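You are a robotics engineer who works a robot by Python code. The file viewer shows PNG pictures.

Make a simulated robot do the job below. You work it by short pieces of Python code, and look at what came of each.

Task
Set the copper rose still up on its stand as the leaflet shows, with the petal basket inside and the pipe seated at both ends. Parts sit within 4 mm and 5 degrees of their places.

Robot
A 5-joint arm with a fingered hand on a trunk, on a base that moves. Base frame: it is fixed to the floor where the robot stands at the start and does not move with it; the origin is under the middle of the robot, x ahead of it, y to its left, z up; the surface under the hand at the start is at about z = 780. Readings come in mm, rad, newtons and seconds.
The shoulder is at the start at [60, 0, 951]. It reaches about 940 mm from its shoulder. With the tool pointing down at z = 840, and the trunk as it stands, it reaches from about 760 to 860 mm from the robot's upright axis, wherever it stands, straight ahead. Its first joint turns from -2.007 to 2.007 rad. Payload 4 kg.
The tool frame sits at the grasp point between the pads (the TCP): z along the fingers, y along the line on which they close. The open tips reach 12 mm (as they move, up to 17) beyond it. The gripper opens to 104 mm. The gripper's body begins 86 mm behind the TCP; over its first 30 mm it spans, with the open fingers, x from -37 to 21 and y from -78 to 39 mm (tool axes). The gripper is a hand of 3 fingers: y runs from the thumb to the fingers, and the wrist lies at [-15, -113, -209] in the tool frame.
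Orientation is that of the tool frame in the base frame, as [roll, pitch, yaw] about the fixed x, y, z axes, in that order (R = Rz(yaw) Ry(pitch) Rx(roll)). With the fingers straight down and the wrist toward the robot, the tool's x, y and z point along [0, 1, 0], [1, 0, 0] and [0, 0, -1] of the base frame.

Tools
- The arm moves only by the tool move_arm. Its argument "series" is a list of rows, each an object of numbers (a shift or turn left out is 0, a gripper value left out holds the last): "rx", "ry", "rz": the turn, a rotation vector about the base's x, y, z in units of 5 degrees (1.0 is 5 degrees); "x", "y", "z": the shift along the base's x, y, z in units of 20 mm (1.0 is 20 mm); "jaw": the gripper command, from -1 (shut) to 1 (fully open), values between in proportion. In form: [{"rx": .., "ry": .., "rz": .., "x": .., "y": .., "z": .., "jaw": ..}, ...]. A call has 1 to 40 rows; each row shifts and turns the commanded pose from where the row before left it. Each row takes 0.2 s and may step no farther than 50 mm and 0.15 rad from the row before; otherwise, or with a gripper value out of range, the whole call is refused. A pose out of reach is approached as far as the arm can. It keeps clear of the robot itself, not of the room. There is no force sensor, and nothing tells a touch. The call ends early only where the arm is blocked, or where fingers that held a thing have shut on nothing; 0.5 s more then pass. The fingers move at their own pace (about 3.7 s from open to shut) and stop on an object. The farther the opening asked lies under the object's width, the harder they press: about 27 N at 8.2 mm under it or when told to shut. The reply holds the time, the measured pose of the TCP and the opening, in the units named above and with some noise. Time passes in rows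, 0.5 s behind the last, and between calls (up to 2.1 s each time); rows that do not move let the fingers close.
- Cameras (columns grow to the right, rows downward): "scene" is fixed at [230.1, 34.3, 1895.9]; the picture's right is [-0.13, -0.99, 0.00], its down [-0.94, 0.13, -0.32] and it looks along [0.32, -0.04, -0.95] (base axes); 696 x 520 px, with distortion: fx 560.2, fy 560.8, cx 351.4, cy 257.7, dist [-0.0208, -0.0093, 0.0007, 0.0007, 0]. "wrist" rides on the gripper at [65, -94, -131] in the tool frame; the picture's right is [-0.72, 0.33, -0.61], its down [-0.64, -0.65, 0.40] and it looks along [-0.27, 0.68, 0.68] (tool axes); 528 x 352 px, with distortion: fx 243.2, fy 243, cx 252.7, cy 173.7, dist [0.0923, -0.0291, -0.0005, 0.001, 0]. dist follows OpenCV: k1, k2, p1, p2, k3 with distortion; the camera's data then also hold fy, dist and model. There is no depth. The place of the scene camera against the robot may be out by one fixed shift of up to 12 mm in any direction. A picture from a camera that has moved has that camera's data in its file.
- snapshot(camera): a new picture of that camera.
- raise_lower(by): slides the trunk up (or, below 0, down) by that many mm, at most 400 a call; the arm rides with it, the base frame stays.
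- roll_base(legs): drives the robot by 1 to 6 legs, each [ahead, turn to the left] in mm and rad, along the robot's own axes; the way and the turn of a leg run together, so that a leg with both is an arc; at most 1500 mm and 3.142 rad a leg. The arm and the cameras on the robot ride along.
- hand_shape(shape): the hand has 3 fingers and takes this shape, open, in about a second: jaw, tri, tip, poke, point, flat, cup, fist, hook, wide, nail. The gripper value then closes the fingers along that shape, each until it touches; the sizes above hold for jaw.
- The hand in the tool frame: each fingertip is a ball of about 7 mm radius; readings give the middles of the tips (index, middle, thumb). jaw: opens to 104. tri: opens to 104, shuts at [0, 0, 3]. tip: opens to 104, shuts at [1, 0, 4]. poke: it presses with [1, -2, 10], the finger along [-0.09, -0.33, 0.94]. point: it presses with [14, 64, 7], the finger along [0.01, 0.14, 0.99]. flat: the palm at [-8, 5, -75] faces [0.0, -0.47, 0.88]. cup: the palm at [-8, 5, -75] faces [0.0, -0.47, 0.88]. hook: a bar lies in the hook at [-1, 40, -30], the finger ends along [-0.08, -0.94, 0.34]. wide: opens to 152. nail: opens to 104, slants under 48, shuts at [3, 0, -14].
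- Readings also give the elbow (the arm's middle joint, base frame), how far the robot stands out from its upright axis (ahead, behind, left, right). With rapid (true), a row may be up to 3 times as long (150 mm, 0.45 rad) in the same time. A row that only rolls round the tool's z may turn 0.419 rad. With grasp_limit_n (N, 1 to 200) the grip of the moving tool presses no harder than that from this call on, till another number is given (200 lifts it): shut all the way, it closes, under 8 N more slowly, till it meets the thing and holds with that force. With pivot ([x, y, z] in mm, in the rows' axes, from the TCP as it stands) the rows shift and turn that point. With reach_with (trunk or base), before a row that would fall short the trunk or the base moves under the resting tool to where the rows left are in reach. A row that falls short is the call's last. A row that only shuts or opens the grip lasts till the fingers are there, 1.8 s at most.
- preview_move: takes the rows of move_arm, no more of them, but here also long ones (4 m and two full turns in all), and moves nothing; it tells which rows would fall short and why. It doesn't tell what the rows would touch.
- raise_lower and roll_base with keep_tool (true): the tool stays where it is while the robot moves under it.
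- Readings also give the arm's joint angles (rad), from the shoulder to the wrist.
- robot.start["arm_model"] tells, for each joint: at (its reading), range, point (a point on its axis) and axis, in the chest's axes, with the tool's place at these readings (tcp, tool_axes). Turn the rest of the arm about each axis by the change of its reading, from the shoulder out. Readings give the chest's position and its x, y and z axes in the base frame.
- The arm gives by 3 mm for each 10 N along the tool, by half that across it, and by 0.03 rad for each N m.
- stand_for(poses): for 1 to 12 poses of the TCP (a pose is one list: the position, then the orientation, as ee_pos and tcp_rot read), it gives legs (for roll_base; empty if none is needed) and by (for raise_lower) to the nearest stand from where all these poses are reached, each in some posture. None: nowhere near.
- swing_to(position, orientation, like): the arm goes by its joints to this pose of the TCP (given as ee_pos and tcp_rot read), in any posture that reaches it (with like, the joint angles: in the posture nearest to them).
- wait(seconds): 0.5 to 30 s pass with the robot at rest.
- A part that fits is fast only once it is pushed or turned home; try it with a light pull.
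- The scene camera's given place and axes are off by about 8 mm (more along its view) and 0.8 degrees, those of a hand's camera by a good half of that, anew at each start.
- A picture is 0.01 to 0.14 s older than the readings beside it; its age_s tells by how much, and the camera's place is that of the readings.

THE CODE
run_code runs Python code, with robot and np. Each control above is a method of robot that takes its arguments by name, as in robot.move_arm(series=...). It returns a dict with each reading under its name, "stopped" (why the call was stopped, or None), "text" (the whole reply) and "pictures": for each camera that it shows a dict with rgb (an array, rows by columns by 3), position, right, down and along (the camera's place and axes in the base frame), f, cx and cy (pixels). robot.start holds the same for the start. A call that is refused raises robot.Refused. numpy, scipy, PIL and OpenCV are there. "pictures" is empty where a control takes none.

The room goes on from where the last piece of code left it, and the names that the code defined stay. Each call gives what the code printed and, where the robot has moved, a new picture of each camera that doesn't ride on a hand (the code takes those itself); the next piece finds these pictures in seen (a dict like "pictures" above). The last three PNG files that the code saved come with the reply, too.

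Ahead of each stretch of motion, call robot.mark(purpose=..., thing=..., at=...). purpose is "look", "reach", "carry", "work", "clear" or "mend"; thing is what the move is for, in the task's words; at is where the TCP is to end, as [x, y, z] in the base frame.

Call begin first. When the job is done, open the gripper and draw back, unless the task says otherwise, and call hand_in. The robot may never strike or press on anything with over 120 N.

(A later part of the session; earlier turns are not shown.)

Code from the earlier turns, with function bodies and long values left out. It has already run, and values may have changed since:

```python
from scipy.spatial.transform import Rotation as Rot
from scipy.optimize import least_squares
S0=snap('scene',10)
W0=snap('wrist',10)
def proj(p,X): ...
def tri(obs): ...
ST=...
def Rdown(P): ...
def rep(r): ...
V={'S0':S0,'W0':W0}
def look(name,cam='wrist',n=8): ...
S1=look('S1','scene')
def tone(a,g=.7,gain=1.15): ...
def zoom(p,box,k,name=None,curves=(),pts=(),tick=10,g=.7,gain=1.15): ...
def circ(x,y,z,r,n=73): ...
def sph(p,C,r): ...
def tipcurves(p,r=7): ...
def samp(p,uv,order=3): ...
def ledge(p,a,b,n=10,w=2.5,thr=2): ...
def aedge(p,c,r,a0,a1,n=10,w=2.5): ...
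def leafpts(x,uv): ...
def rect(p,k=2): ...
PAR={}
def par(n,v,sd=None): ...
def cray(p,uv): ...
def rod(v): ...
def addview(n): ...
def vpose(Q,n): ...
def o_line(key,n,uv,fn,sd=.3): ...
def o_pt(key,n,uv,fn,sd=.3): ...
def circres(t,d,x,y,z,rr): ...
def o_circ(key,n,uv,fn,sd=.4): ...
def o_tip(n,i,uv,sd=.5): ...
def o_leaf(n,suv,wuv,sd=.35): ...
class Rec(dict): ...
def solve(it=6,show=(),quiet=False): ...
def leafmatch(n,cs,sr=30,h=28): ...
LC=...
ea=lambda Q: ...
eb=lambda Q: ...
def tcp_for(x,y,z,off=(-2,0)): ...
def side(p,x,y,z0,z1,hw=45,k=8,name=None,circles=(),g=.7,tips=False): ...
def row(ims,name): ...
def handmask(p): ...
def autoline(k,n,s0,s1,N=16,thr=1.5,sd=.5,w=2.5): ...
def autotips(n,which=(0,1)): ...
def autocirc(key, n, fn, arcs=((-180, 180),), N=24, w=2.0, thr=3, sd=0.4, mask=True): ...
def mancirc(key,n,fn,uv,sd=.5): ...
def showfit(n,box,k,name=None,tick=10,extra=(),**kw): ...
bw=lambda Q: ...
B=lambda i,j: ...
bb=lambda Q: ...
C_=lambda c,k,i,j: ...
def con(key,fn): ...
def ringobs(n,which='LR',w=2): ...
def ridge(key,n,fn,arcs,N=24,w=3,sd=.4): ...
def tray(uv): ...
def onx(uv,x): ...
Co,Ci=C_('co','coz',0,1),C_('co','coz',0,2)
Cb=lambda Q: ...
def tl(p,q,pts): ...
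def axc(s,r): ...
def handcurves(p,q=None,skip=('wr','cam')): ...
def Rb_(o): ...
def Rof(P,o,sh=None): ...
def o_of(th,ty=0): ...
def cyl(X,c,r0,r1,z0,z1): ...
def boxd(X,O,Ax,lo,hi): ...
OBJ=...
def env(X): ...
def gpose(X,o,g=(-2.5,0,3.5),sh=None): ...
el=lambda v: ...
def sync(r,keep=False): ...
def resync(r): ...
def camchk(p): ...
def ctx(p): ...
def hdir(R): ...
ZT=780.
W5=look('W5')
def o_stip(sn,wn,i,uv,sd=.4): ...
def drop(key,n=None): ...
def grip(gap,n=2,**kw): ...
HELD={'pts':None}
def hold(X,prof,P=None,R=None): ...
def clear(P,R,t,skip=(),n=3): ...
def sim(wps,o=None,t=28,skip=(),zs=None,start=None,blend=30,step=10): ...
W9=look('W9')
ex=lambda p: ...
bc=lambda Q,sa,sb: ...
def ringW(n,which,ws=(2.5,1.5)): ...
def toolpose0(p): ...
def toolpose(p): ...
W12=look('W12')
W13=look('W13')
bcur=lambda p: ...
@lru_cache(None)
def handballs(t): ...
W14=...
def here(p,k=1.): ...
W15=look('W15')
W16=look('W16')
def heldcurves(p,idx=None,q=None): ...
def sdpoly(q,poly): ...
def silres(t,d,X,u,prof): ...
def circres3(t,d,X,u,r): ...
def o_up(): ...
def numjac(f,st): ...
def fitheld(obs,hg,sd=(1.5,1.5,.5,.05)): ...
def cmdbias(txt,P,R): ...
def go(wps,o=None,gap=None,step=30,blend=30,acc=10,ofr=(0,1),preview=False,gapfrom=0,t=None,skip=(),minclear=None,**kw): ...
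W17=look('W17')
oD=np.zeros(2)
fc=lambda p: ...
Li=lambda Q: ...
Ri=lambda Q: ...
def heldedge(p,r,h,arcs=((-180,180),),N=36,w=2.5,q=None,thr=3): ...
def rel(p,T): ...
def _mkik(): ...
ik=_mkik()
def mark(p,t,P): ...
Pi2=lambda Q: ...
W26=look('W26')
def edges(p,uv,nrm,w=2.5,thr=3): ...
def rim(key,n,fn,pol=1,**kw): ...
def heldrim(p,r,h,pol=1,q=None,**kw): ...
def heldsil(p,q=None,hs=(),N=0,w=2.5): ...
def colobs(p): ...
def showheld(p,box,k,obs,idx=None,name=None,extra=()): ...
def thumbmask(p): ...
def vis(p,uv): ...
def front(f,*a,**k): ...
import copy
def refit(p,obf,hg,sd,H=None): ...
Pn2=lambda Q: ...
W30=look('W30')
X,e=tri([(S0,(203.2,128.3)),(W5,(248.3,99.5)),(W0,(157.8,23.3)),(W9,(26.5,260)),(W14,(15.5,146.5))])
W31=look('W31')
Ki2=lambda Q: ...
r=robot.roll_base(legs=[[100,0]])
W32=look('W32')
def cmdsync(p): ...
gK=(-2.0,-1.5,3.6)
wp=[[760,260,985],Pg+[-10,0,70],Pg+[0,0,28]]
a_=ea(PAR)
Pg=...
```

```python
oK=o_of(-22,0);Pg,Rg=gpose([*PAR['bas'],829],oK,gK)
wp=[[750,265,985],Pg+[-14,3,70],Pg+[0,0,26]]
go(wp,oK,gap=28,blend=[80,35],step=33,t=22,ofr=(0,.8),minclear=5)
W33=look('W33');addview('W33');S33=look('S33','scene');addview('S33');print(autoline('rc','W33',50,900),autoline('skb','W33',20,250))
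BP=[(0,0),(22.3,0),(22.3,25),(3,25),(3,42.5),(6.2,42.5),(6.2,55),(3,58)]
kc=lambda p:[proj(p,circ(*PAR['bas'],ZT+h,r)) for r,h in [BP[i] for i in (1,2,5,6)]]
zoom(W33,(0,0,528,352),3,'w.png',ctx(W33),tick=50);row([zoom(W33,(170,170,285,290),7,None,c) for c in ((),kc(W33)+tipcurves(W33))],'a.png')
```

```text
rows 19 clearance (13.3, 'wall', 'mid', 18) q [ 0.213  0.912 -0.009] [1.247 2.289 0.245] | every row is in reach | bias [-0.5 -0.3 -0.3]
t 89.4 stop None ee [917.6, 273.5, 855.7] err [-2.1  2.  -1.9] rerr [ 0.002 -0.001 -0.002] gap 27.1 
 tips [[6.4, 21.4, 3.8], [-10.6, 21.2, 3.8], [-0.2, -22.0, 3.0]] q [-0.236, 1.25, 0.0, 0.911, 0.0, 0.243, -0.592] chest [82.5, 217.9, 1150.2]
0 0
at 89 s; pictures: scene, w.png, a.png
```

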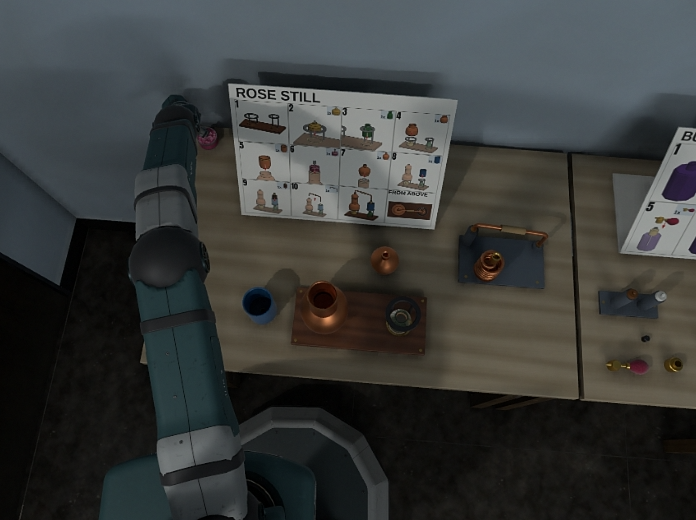

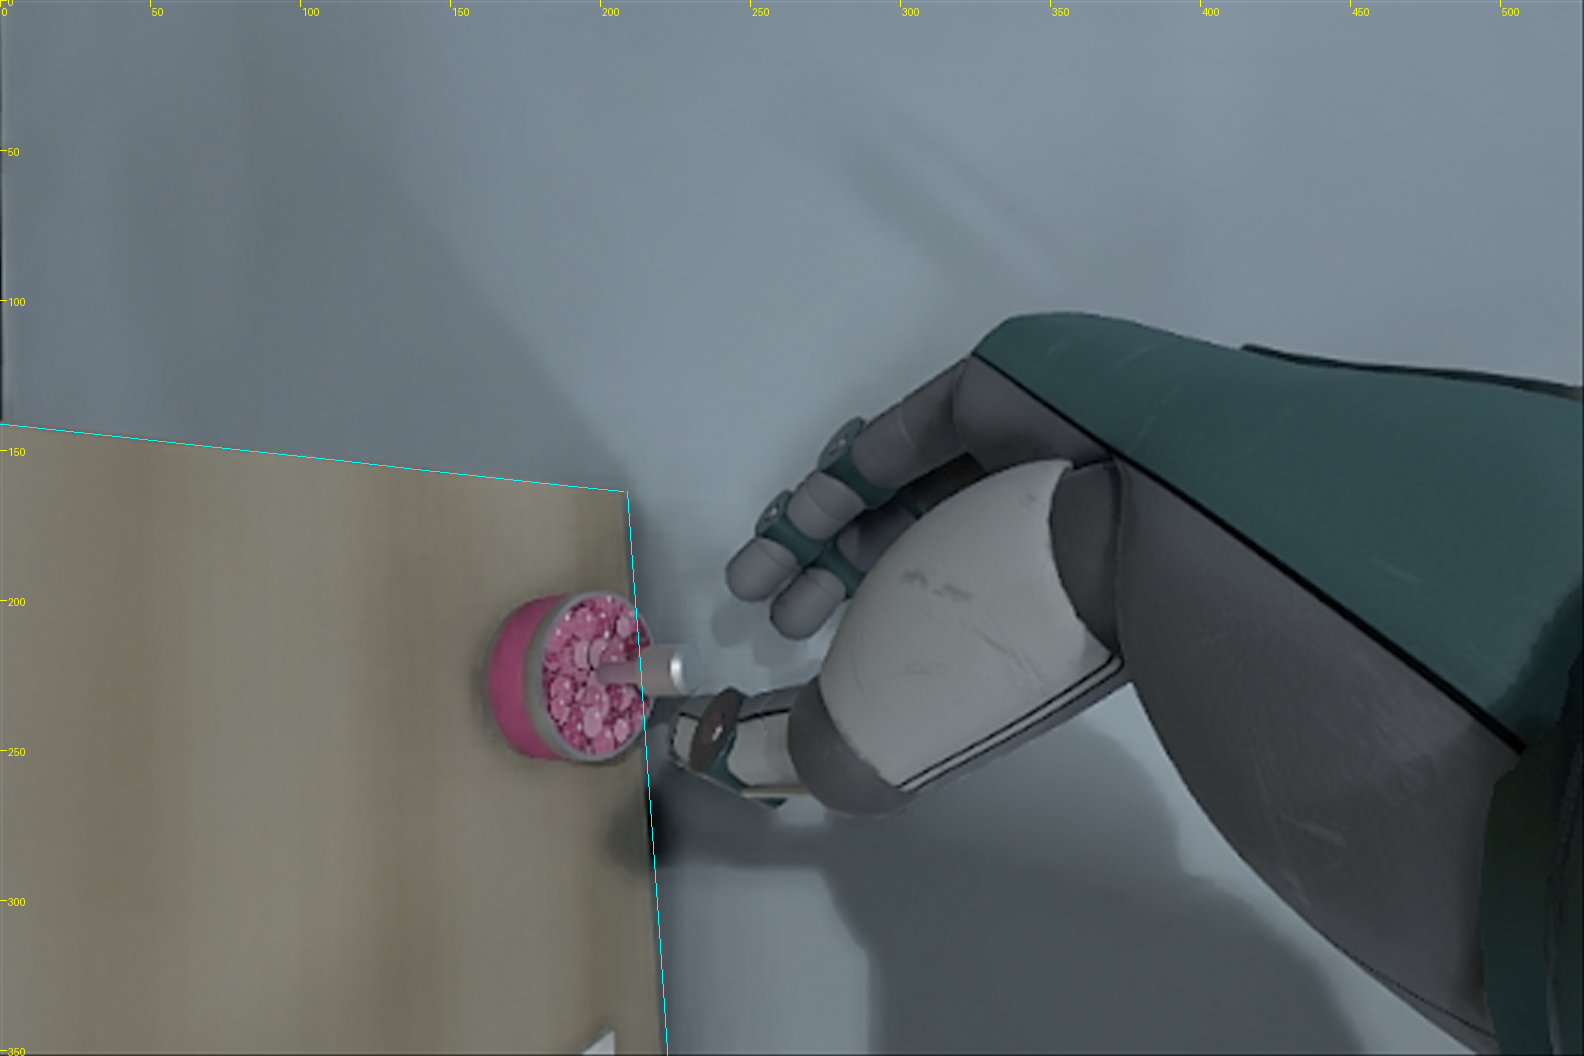

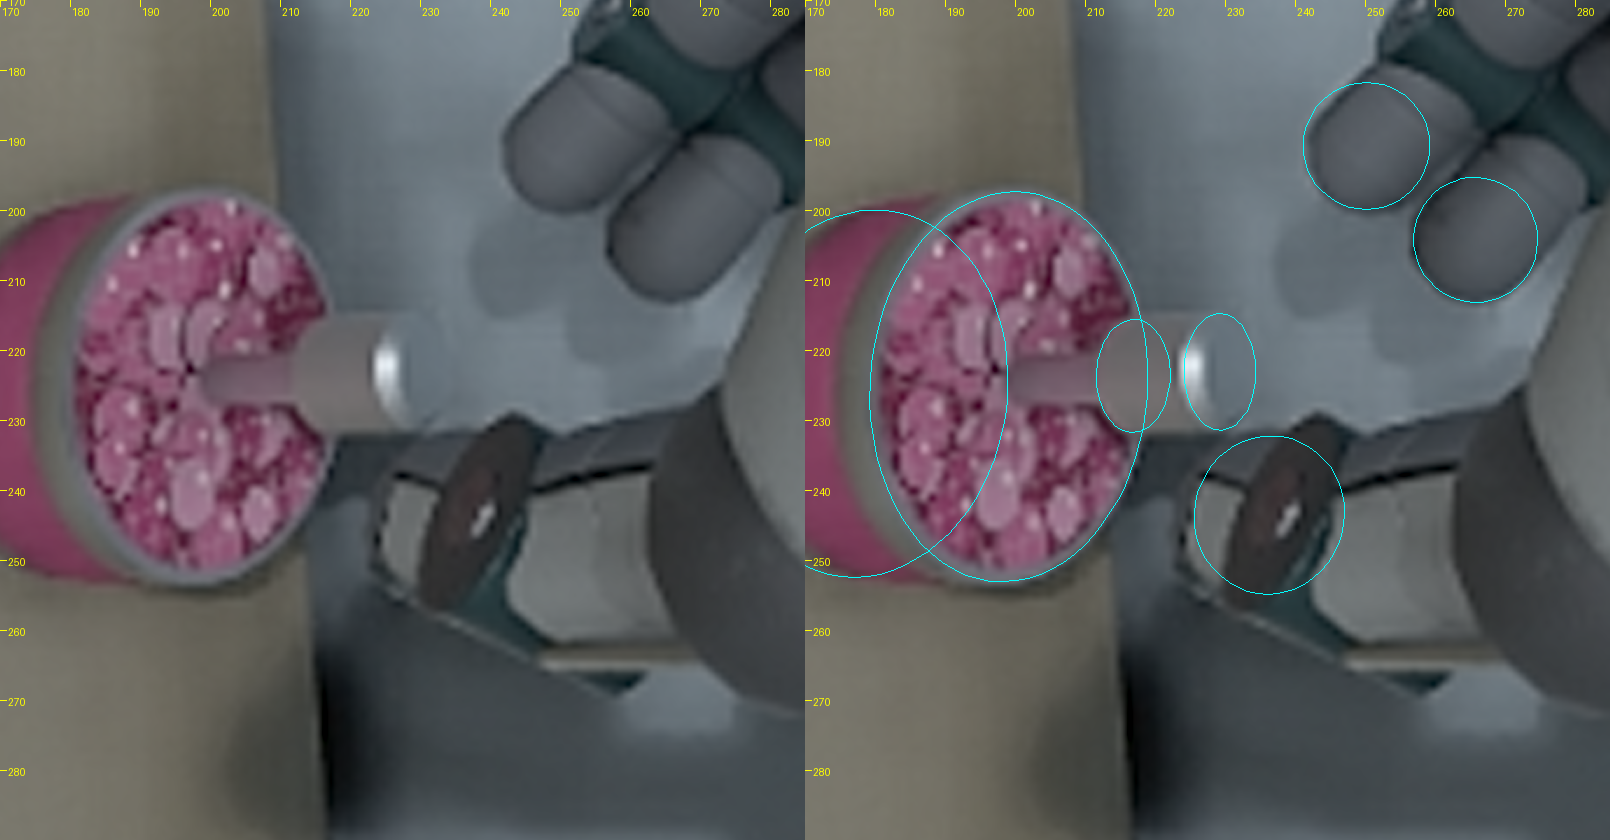

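```python
here(W33,.8)
Pg,Rg=gpose([*PAR['bas'],828.5],oK,gK)
go([Pg],step=10,acc=4,minclear=2)
W34=look('W34');addview('W34');here(W34,0)
P,R=toolpose(W34);print('knob in tool',R.T@(np.r_[PAR['bas'],828.5]-P))
grip(0,1,grasp_limit_n=10)
W35=look('W35');addview('W35');here(W35,0)
BP=[(0,0),(22.6,0),(22.6,25),(3,25),(3,42.5),(6.2,42.5),(6.2,55),(3,58)]
hold(np.r_[PAR['bas'],ZT],BP,*toolpose(W34));H0=copy.deepcopy(HELD)
row([zoom(p,(170,170,285,270),7,None,heldcurves(p,(1,2,5,6))+tipcurves(p)) for p in (W34,W35)],'a.png')
```

```text
pos bias [-1.62  1.84 -0.92] rot [-0.     0.001 -0.001]
rows 5 clearance (6.7, 'knob', 'thumb', 3) q [1.249 0.875 0.224] [1.306 0.917 0.238] | every row is in reach | bias [ 1.4 -1.4  0.6]
t 90.9 stop None ee [920.5, 270.1, 831.7] err [ 0.8 -1.4  0.6] rerr [-0.001 -0.002  0.   ] gap 27.1 
 tips [[6.4, 21.4, 3.8], [-10.6, 21.2, 3.8], [-0.2, -22.0, 3.0]] q [-0.23, 1.312, 0.0, 0.859, 0.0, 0.232, -0.593] chest [82.5, 217.8, 1150.2]
pos bias [ 2.01 -1.01  0.89] rot [-0.001  0.002 -0.003]
knob in tool [ 0.103 -2.679  3.718]
t 92.4 stop None ee [920.3, 270.4, 831.8] err [ 0.6 -1.1  0.7] rerr [-0.001 -0.002  0.   ] gap 5.4 
 tips [[6.1, 10.1, 3.7], [-10.7, 9.3, 3.1], [0.6, -10.6, 3.8]] q [-0.232, 1.312, 0.0, 0.859, 0.0, 0.232, -0.593] chest [82.5, 217.8, 1150.2]
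pos bias [ 1.91 -0.67  1.07] rot [-0.001  0.002 -0.002]
at 92 s; pictures: scene, a.png
```

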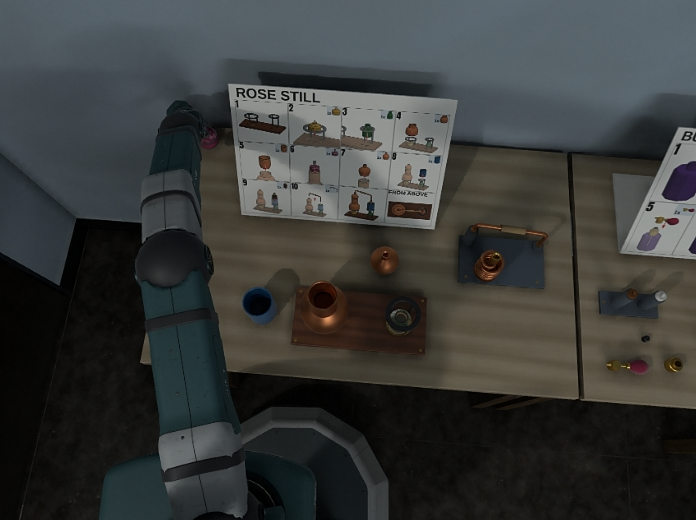

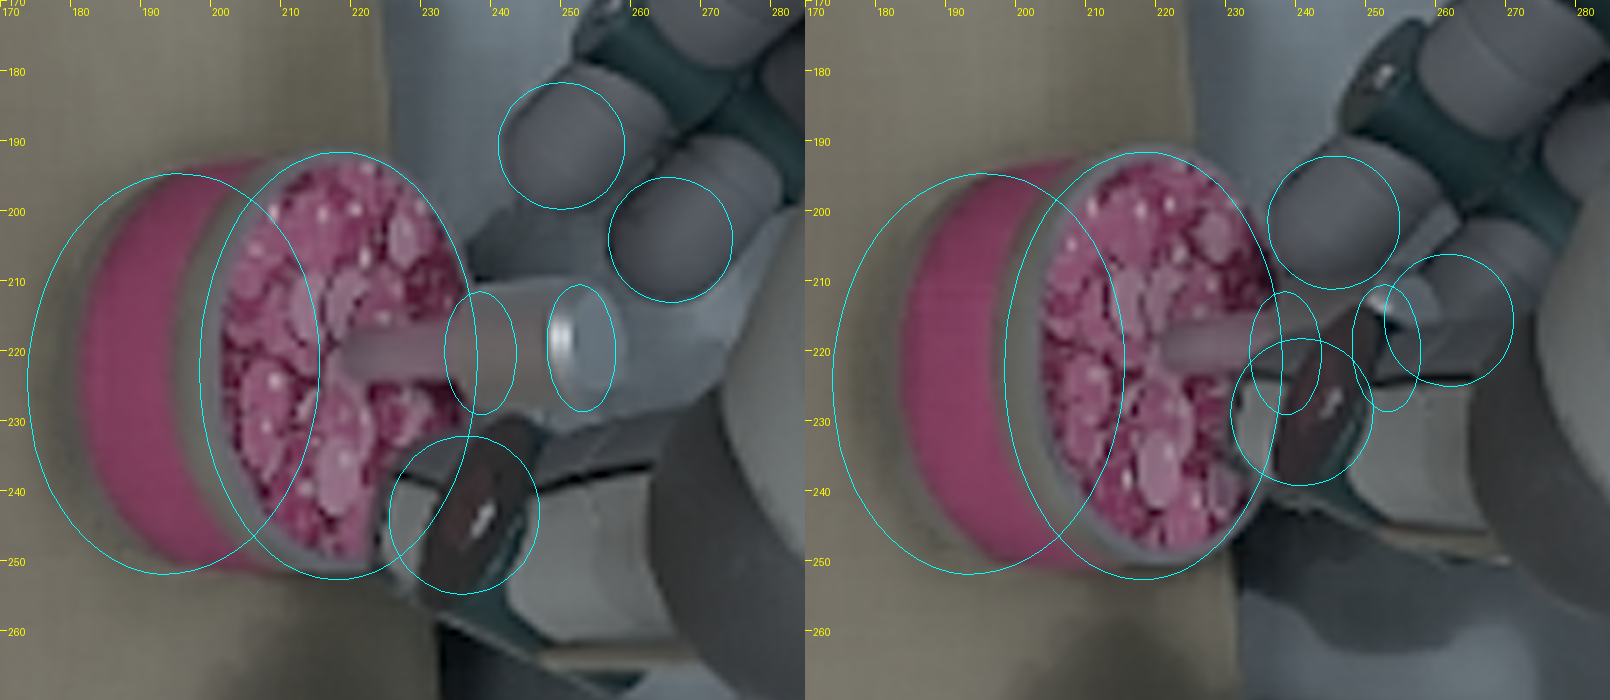

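```python
ST['P']=ST['P']+[1.4,-1.1,.7];del OBJ['basket'],OBJ['knob'];OBJ['column']=(PAR['col2'][:2].copy(),23,26,929,975)
Pk,_=gpose(PAR['col2']-[0,0,40],oK,HELD['g']);mark('carry','petal basket',Pk)
go([ST['P']+[-6,2,70],[750,265,1010],[575,75,1055]],blend=[40,90],step=33,acc=7,skip=['table'],minclear=5)
r=robot.roll_base(legs=[[-75,0]]);resync(r)
W36=look('W36');addview('W36');S36=look('S36','scene');addview('S36');print(leafmatch('W36',LC,8));solve(it=2,quiet=True);cmdsync(W36)
zoom(W36,(0,0,528,352),3,'w.png',[proj(W36,circ(*Ki2(PAR)))],tick=50)
row([zoom(W36,(165,175,275,275),8,None,heldcurves(W36,(1,2))),zoom(S36,(260,235,360,335),8,None,heldcurves(S36,(1,2),W36))],'a.png')
```

```text
rows 20 clearance (16.5, 'wall', 'mid', 0) q [0.045 0.874 0.   ] [1.299 2.343 0.247] | every row is in reach | bias [-0.3 -0.3 -0.2]
t 96.9 stop None ee [575.1, 75.6, 1055.8] err [0.1 0.6 0.8] rerr [ 0.001 -0.    -0.003] gap 7.9 
 tips [[6.1, 10.1, 3.7], [-10.8, 8.2, 4.3], [0.5, -11.2, 1.9]] q [0.141, 0.045, 0.0, 2.34, 0.0, 0.016, -0.588] chest [82.6, 217.8, 1150.2]
t 98.4 stop None ee [501.1, 85.8, 1055.9] err [-73.9  10.8   0.9] rerr [ 0.001 -0.    -0.001] gap 6.9 
 tips [[6.1, 10.1, 3.7], [-10.8, 8.2, 4.3], [0.8, -10.9, 3.3]] q [0.141, 0.047, 0.0, 2.34, 0.0, 0.016, -0.588] chest [8.4, 228.1, 1151.2]
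sh [ 67.776 219.46 ] hd -0.1444991530417268 [10.8, 227.3, -0.142]
o [-0.091 -0.59 ] yaw misfit [-0.     0.     0.001]
19
cmd bias [-0.941  0.076  0.057] o [-0.092 -0.589] misfit [-0.     0.     0.004]
at 98 s; pictures: scene, w.png, a.png
```

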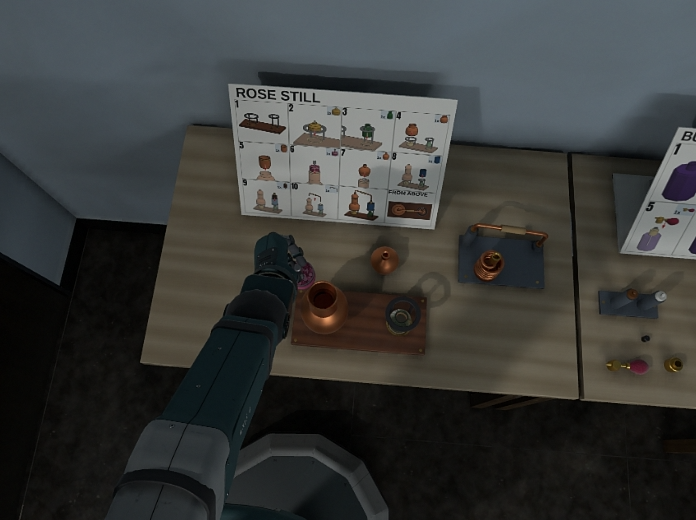

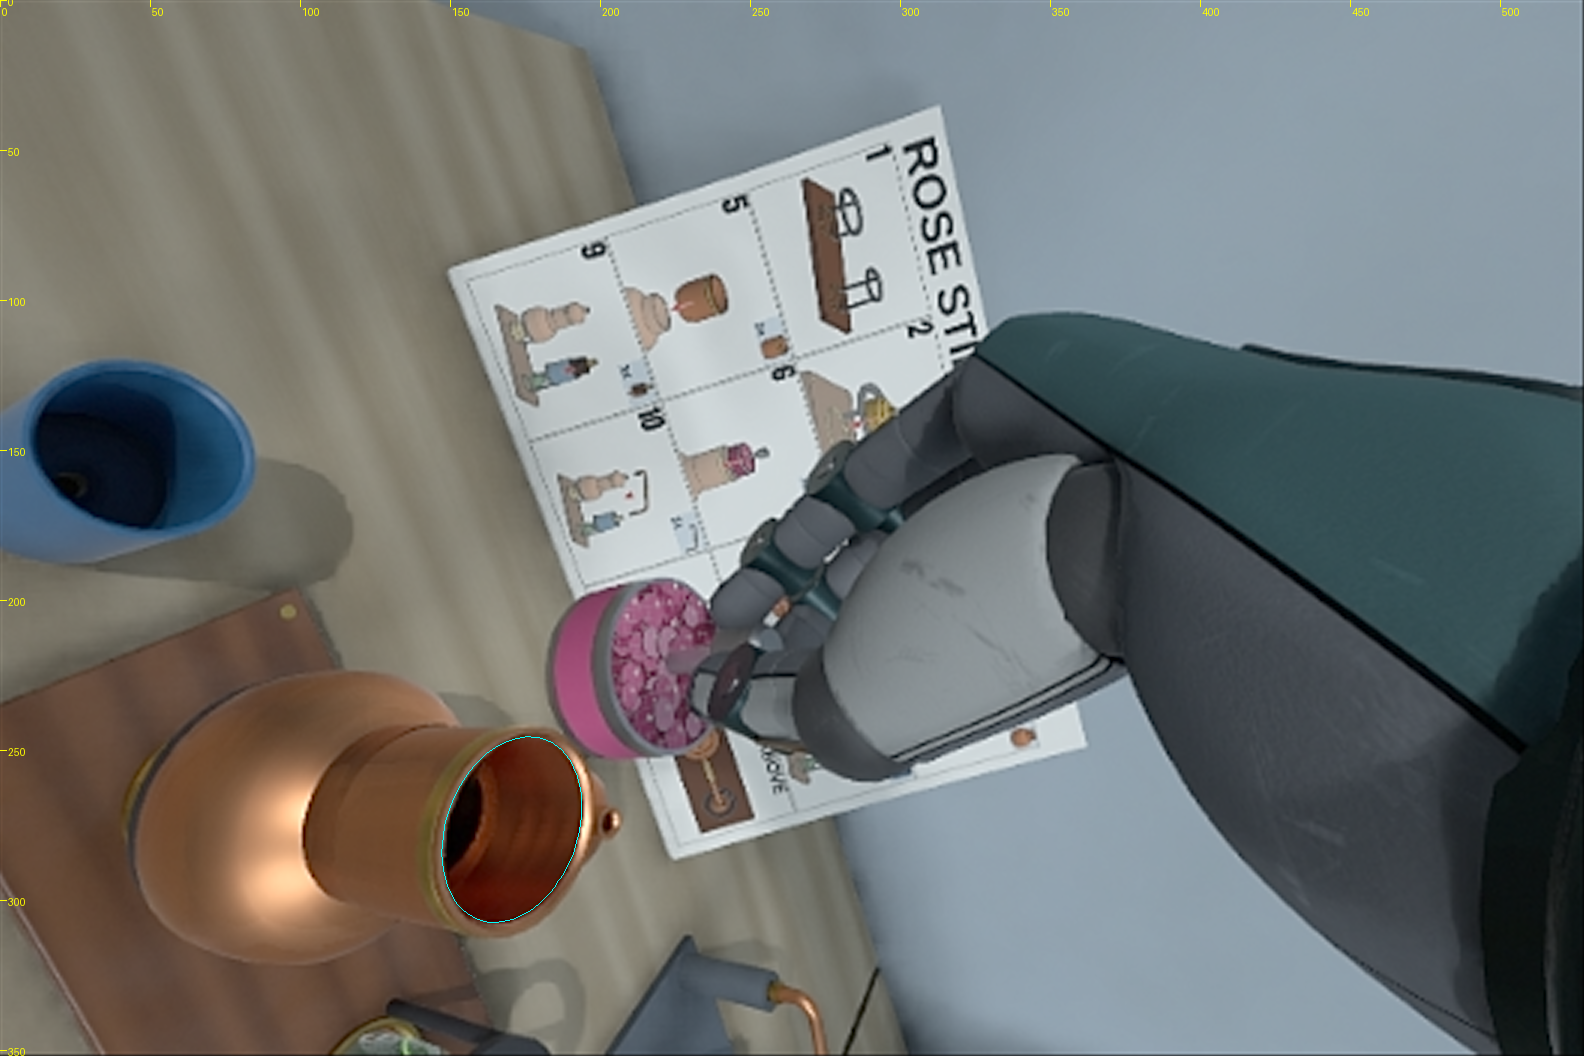

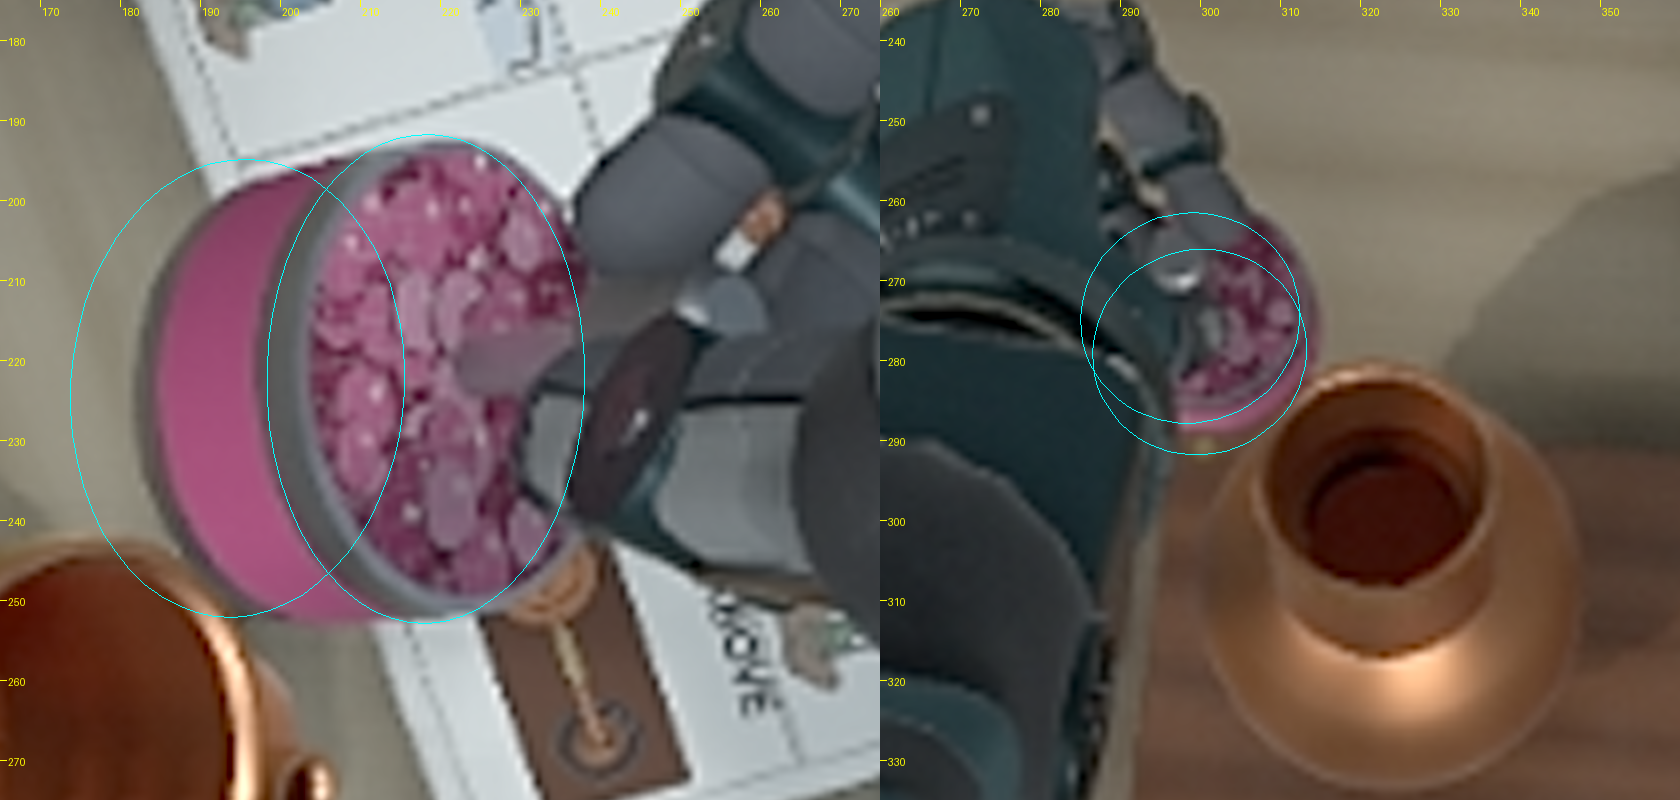

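```python
def pinkimg(p):
    q={k:v for k,v in p.items() if k not in ('spl',)};a=p['rgb'];v=np.clip((a[...,0]-a[...,1])/(a.mean(2)+30)*250,0,70);q['rgb']=np.repeat(v[...,None],3,2)+20;return q
for n in ('W33','W34','W14','W15'):
    V['k'+n]=pinkimg(V[n])
def autok(key,n,fn,arcs,w=2):
    keep=V[n];V[n]=V['k'+n];V[n]['adj']=keep['adj']
    try: return front(autocirc,key,n,fn,arcs,N=40,w=w)
    finally: V[n]=keep
par('basz',[784,800,805,22.4,21.],[3,3,3,1,1]);Ba,Bb,Bc=C_('bas','basz',0,3),C_('bas','basz',1,3),C_('bas','basz',2,4)
for w in (2.5,1.5):
    for n in ('W33','W34','W14'):
        autok('Ba',n,Ba,[(-80,80)],w);autok('Bb',n,Bb,[(-60,60)],w);autok('Bc',n,Bc,[(-130,90)],w)
    solve(it=3,quiet=True)
print(PAR['bas'],PAR['basz']);bz=PAR['basz']
hold(np.r_[PAR['bas'],ZT],BP,*toolpose(W34));H0=copy.deepcopy(HELD)
la=[(184.7,224),(186,213),(189.5,204),(186,235),(190.5,244)];lb=[(196.6,222),(198,210),(202,200.5),(198.3,234),(203,244.5)];lc=[(203.6,222),(205,209),(209,199.5),(220,193.7),(230,198),(205.5,235),(211,245),(222,249.5)]
fitheld([(W36,W36,(bz[3],bz[0]-ZT),la,.6),(W36,W36,(bz[3],bz[1]-ZT),lb,.6),(W36,W36,(bz[4],bz[2]-ZT),lc,.6)],48.5,(2,2,1,.15))
def basobs(p,s=None):
    k=pinkimg(p);o=[(p,p,(bz[3],bz[0]-ZT),heldedge(k,bz[3],bz[0]-ZT,[(-80,80)],40,2),.4),(p,p,(bz[3],bz[1]-ZT),heldedge(k,bz[3],bz[1]-ZT,[(-60,60)],40,2),.4),(p,p,(bz[4],bz[2]-ZT),heldedge(k,bz[4],bz[2]-ZT,[(-130,100)],40,2),.5),(p,p,'sil',heldsil(p,hs=[(22.5,7,18,-1),(22.5,7,18,1)]),.5)]
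    if s is not None: o.append((s,p,(bz[4],bz[2]-ZT),heldedge(pinkimg(s),bz[4],bz[2]-ZT,[(-10,140)],40,1.5,q=p),.4))
    return o
ob=refit(W36,lambda p:basobs(p,S36),48.5,(2,2,1,.15))
print(o_up(),ST['o'],'knob in tool',HELD['g']+48.5*HELD['u'])
row([showheld(W36,(170,180,265,265),8,ob,(1,2,5,6)),zoom(S36,(280,250,330,300),12,None,heldcurves(S36,(1,2,6),W36),ob[-1][3]),showfit('W34',(170,185,245,260),6)],'a.png')
```

```text
[920.844 268.196] [786.053 800.983 804.892  22.979  21.245]
held shift [-0.716 -1.423 -0.017] lean deg [ 3.643 -0.069] dr [-0.663  0.466 -0.143] +- [0.97 0.84 0.88] [2.5 1.9] rms 0.63 g [14.301 -0.04  49.926] u [-0.315 -0.001 -0.949]
held shift [-0.372 -2.082  0.259] lean deg [ 4.623 -1.271] dr [ 0.13  -0.428 -0.094  0.092  0.188] +- [0.47 0.41 0.46] [0.7 0.6] rms 0.9 g [13.728 -0.396 49.784] u [-0.299  0.02  -0.954]
held shift [-0.15  -2.033  0.404] lean deg [ 5.114 -1.063] dr [ 0.235 -0.41  -0.098  0.156  0.038] +- [0.48 0.43 0.47] [0.7 0.7] rms 0.58 g [13.487 -0.268 49.69 ] u [-0.291  0.016 -0.957]
[-0.07  -0.459] [-0.092 -0.589] knob in tool [-0.617  0.516  3.293]
at 98 s; pictures: a.png
```

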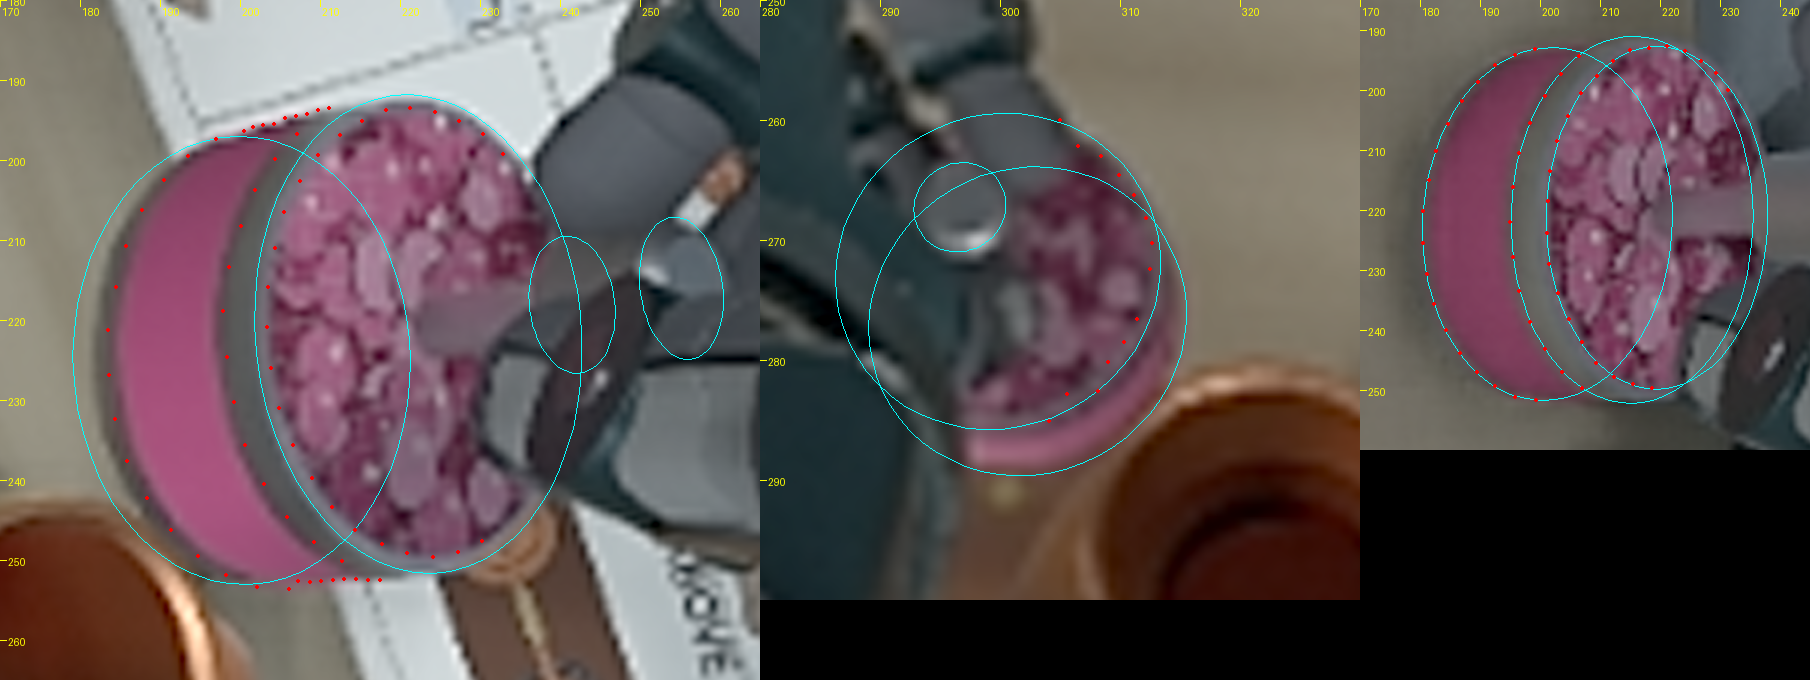

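```python
rim('Ki2','W36',Ki2,N=36);rim('Ki2','S36',Ki2) if 'R0' in V['S36'] else None;rim('Ci','W36',Ci,N=30);solve(it=3,quiet=True,show=['col2','co'])
oK2=o_up();Pk,_=gpose(PAR['col2'],oK2,HELD['g'])
go([Pk+[0,0,22],Pk+[0,0,6]],oK2,step=12,acc=4,blend=15,minclear=3)
W37=look('W37');addview('W37');S37=look('S37','scene');addview('S37');print(leafmatch('W37',LC,8));rim('Ki2','W37',Ki2,arcs=[(-70,70)],N=48);solve(it=2,quiet=True,show=['col2']);here(W37,0)
ob=refit(W37,lambda p:basobs(p,S37),48.5,(2,2,1,.15))
d=rel(W37,PAR['col2'])
row([showheld(W37,(160,180,265,270),8,ob,(1,2,5,6),extra=[proj(W37,circ(*Ki2(PAR)))]),zoom(S37,(298,265,350,320),12,None,heldcurves(S37,(1,2,6),W37),ob[-1][3])],'a.png')
```

```text
col2 [473.322  51.195 974.591] +- [0.29 0.29 0.46]
co [508.606 178.562] +- [0.28 0.23]
rows 8 clearance (5.6, 'column', 'held', 7) q [ 0.033  2.347 -0.037] [0.068 2.394 0.014] | every row is in reach | bias [-0.3 -0.   0.1]
t 100.5 stop None ee [472.7, 54.0, 1033.0] err [-0.1  1.2  0.9] rerr [-0.001  0.     0.   ] gap 5.6 
 tips [[6.1, 10.1, 3.7], [-10.8, 8.2, 4.3], [-0.1, -11.1, 3.8]] q [0.241, 0.066, 0.0, 2.393, 0.0, -0.035, -0.461] chest [7.3, 228.5, 1150.9]
25
col2 [473.271  51.189 974.689] +- [0.29 0.28 0.43]
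pos bias [-1.13  0.92  0.53] rot [-0.001  0.     0.001]
held shift [-0.354 -1.607  0.749] lean deg [ 4.954 -0.208] dr [ 0.322 -0.543 -0.086  0.203  0.04 ] +- [0.53 0.45 0.51] [0.8 0.7] rms 1.13 g [13.299  0.024 49.415] u [-0.293  0.001 -0.956]
held shift [-0.611 -1.803  0.532] lean deg [ 4.515 -0.444] dr [ 0.303 -0.525 -0.077  0.09   0.008] +- [0.54 0.47 0.53] [0.8 0.8] rms 1.12 g [13.493  0.022 49.602] u [-0.301  0.005 -0.954]
held - target [-0.79  0.9   6.52] up [-0.011 -0.009  1.   ]
at 100 s; pictures: scene, a.png
```

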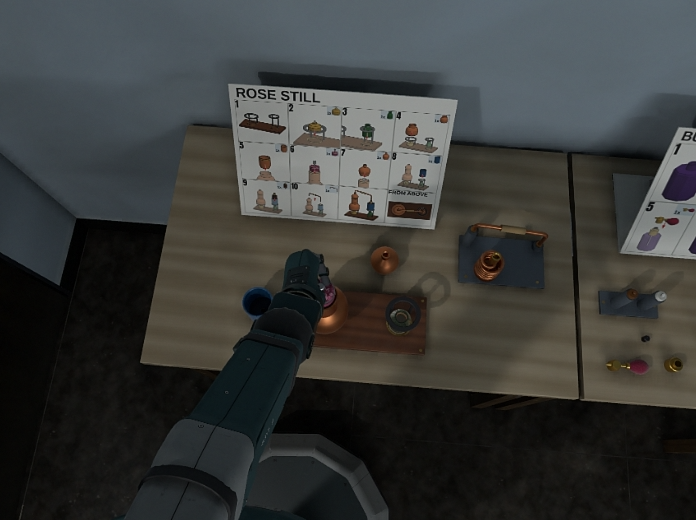

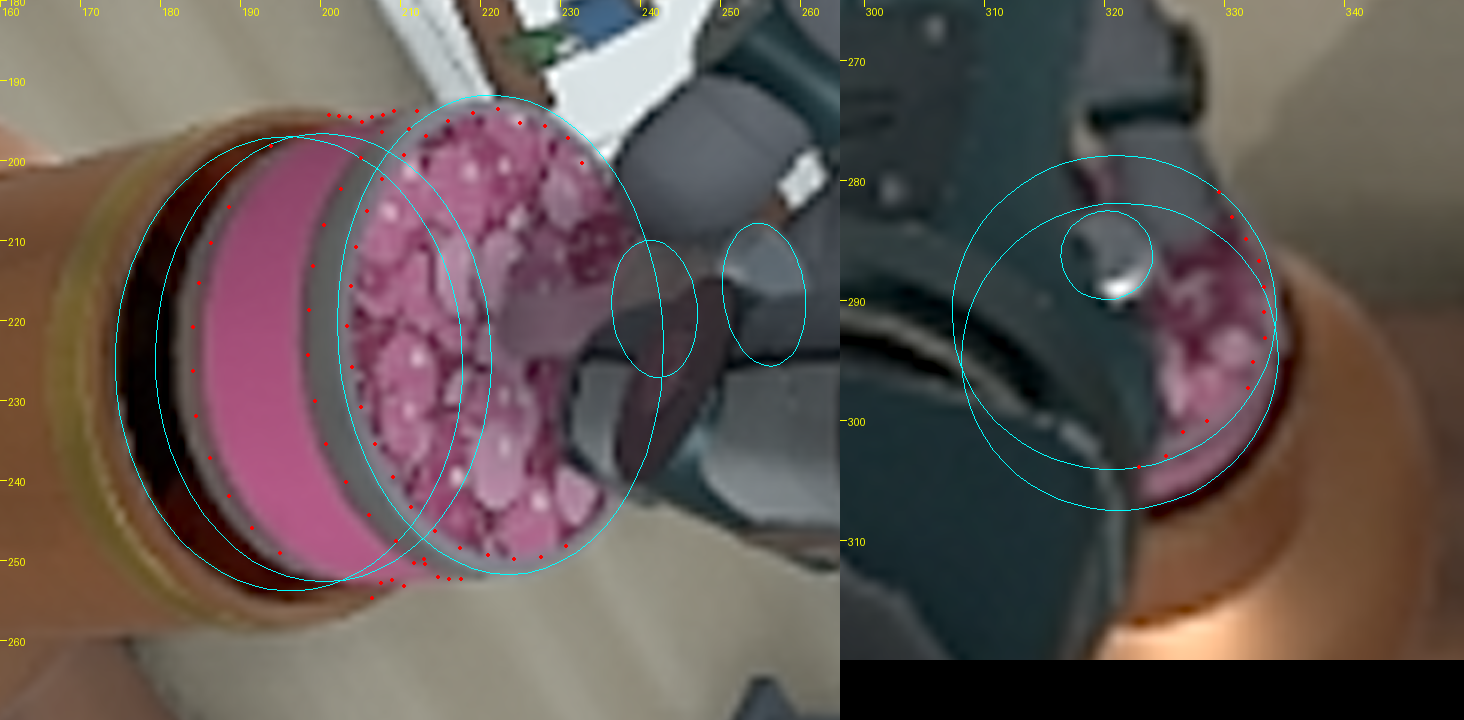

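```python
go([ST['P']-[d[0],d[1],3],ST['P']-[d[0],d[1],d[2]+8]],step=4,acc=3,blend=2)
W38=look('W38');addview('W38');S38=look('S38','scene');addview('S38');print(leafmatch('W38',LC,8));solve(it=2,quiet=True);here(W38,0);d=rel(W38,PAR['col2'])
row([zoom(W38,(160,180,265,270),8,None,heldcurves(W38,(2,5,6))+[proj(W38,circ(*Ki2(PAR)))]),zoom(S38,(298,265,350,320),12,None,heldcurves(S38,(2,6),W38))],'a.png')
```

```text
rows 5 clearance (-1.1, 'column', 'held', 2) q [ 0.073  2.393 -0.085] [ 0.109  2.402 -0.041] | every row is in reach | bias [-0.3 -0.1  0.1]
t 102.0 stop None ee [473.2, 53.1, 1017.0] err [-0.4  1.2 -0.5] rerr [-0.001  0.     0.001] gap 5.6 
 tips [[6.1, 10.1, 3.7], [-10.8, 8.2, 4.3], [-0.1, -11.1, 3.8]] q [0.243, 0.108, 0.0, 2.398, 0.0, -0.082, -0.463] chest [7.3, 228.5, 1150.9]
21
pos bias [0.36 0.23 0.7 ] rot [-0.001  0.002  0.003]
held - target [ 1.39 -0.77 -7.89] up [-0.009 -0.009  1.   ]
at 102 s; pictures: scene, a.png
```

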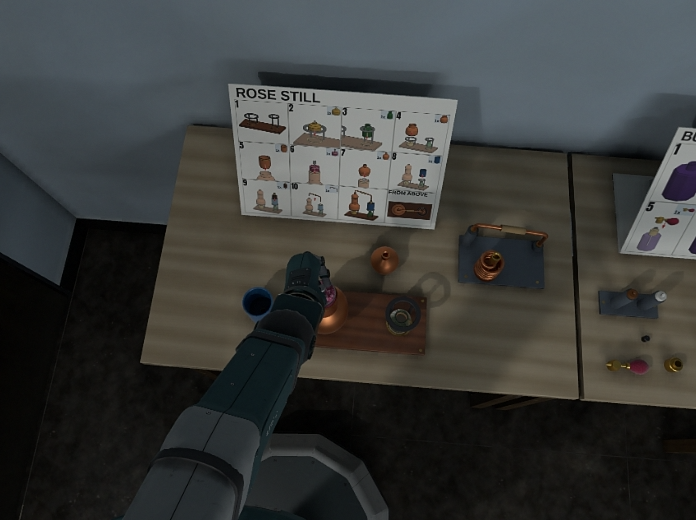

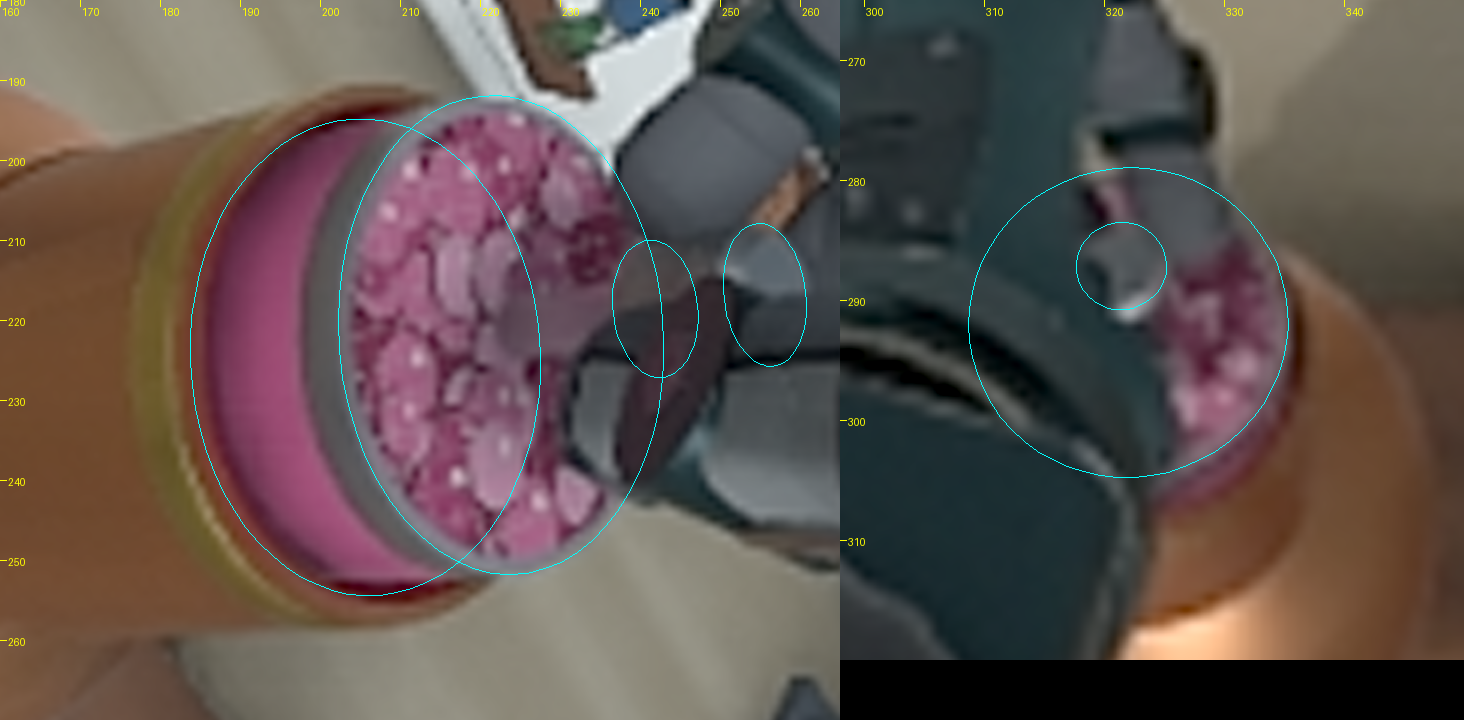

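```python
rim('Ki2','W38',Ki2,arcs=[(-70,70)],N=48);solve(it=2,quiet=True);d=rel(W38,PAR['col2'])
go([ST['P']-[d[0]*.5,d[1]*.5,d[2]+40.5]],step=8,acc=3)
W39=look('W39');addview('W39');print(leafmatch('W39',LC,8));solve(it=2,quiet=True);here(W39,0);d=rel(W39,PAR['col2'])
zoom(W39,(180,175,285,270),8,'a.png',heldcurves(W39,(2,5,6))+[proj(W39,circ(*Ki2(PAR)))])
X,e=tri([(S1,(385.3,254.3)),(W16,(182.6,169.3)),(W14,(474.5,80))]);print(X,e)
par('hd',X[:2]);par('hdz',[X[2],5.]);Hi=C_('hd','hdz',0,1)
for w in (2,1.5):
    for n in ('W14','W16','W25','W31','S1'): front(rim,'Hi',n,Hi,N=14,w=w)
    solve(it=2,quiet=True)
print(PAR['hd'],PAR['hdz'])
row([side(p,*PAR['hd'],765,860,32,7,circles=[Hi(PAR)]) for p in (W12,W13,W16,W17)],'b.png')
```

```text
held - target [ 1.14 -0.64 -8.54] up [-0.01  -0.009  1.   ]
rows 7 clearance (-1.0, 'column', 'held', 0) q [ 0.112  2.403 -0.192] [ 0.197  2.421 -0.09 ] | every row is in reach | bias [-0.1 -0.4  0.3]
t 103.9 stop None ee [473.6, 52.3, 987.2] err [0.6 0.1 1.6] rerr [-0.001  0.     0.001] gap 5.4 
 tips [[6.1, 10.1, 3.7], [-10.6, 7.6, 3.7], [0.8, -11.3, 3.0]] q [0.243, 0.199, 0.0, 2.414, 0.0, -0.187, -0.463] chest [7.3, 228.4, 1150.9]
21
pos bias [0.44 0.3  1.14] rot [-0.002  0.002  0.   ]
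held - target [  0.97  -0.45 -39.77] up [-0.009 -0.009  1.   ]
[574.643 -83.582 847.839] [array([-0. , -0.1]), array([0. , 0.1]), array([ 0.3, -0. ])]
[574.368 -83.262] [846.37    4.073]
at 104 s; pictures: scene, a.png, b.png
```

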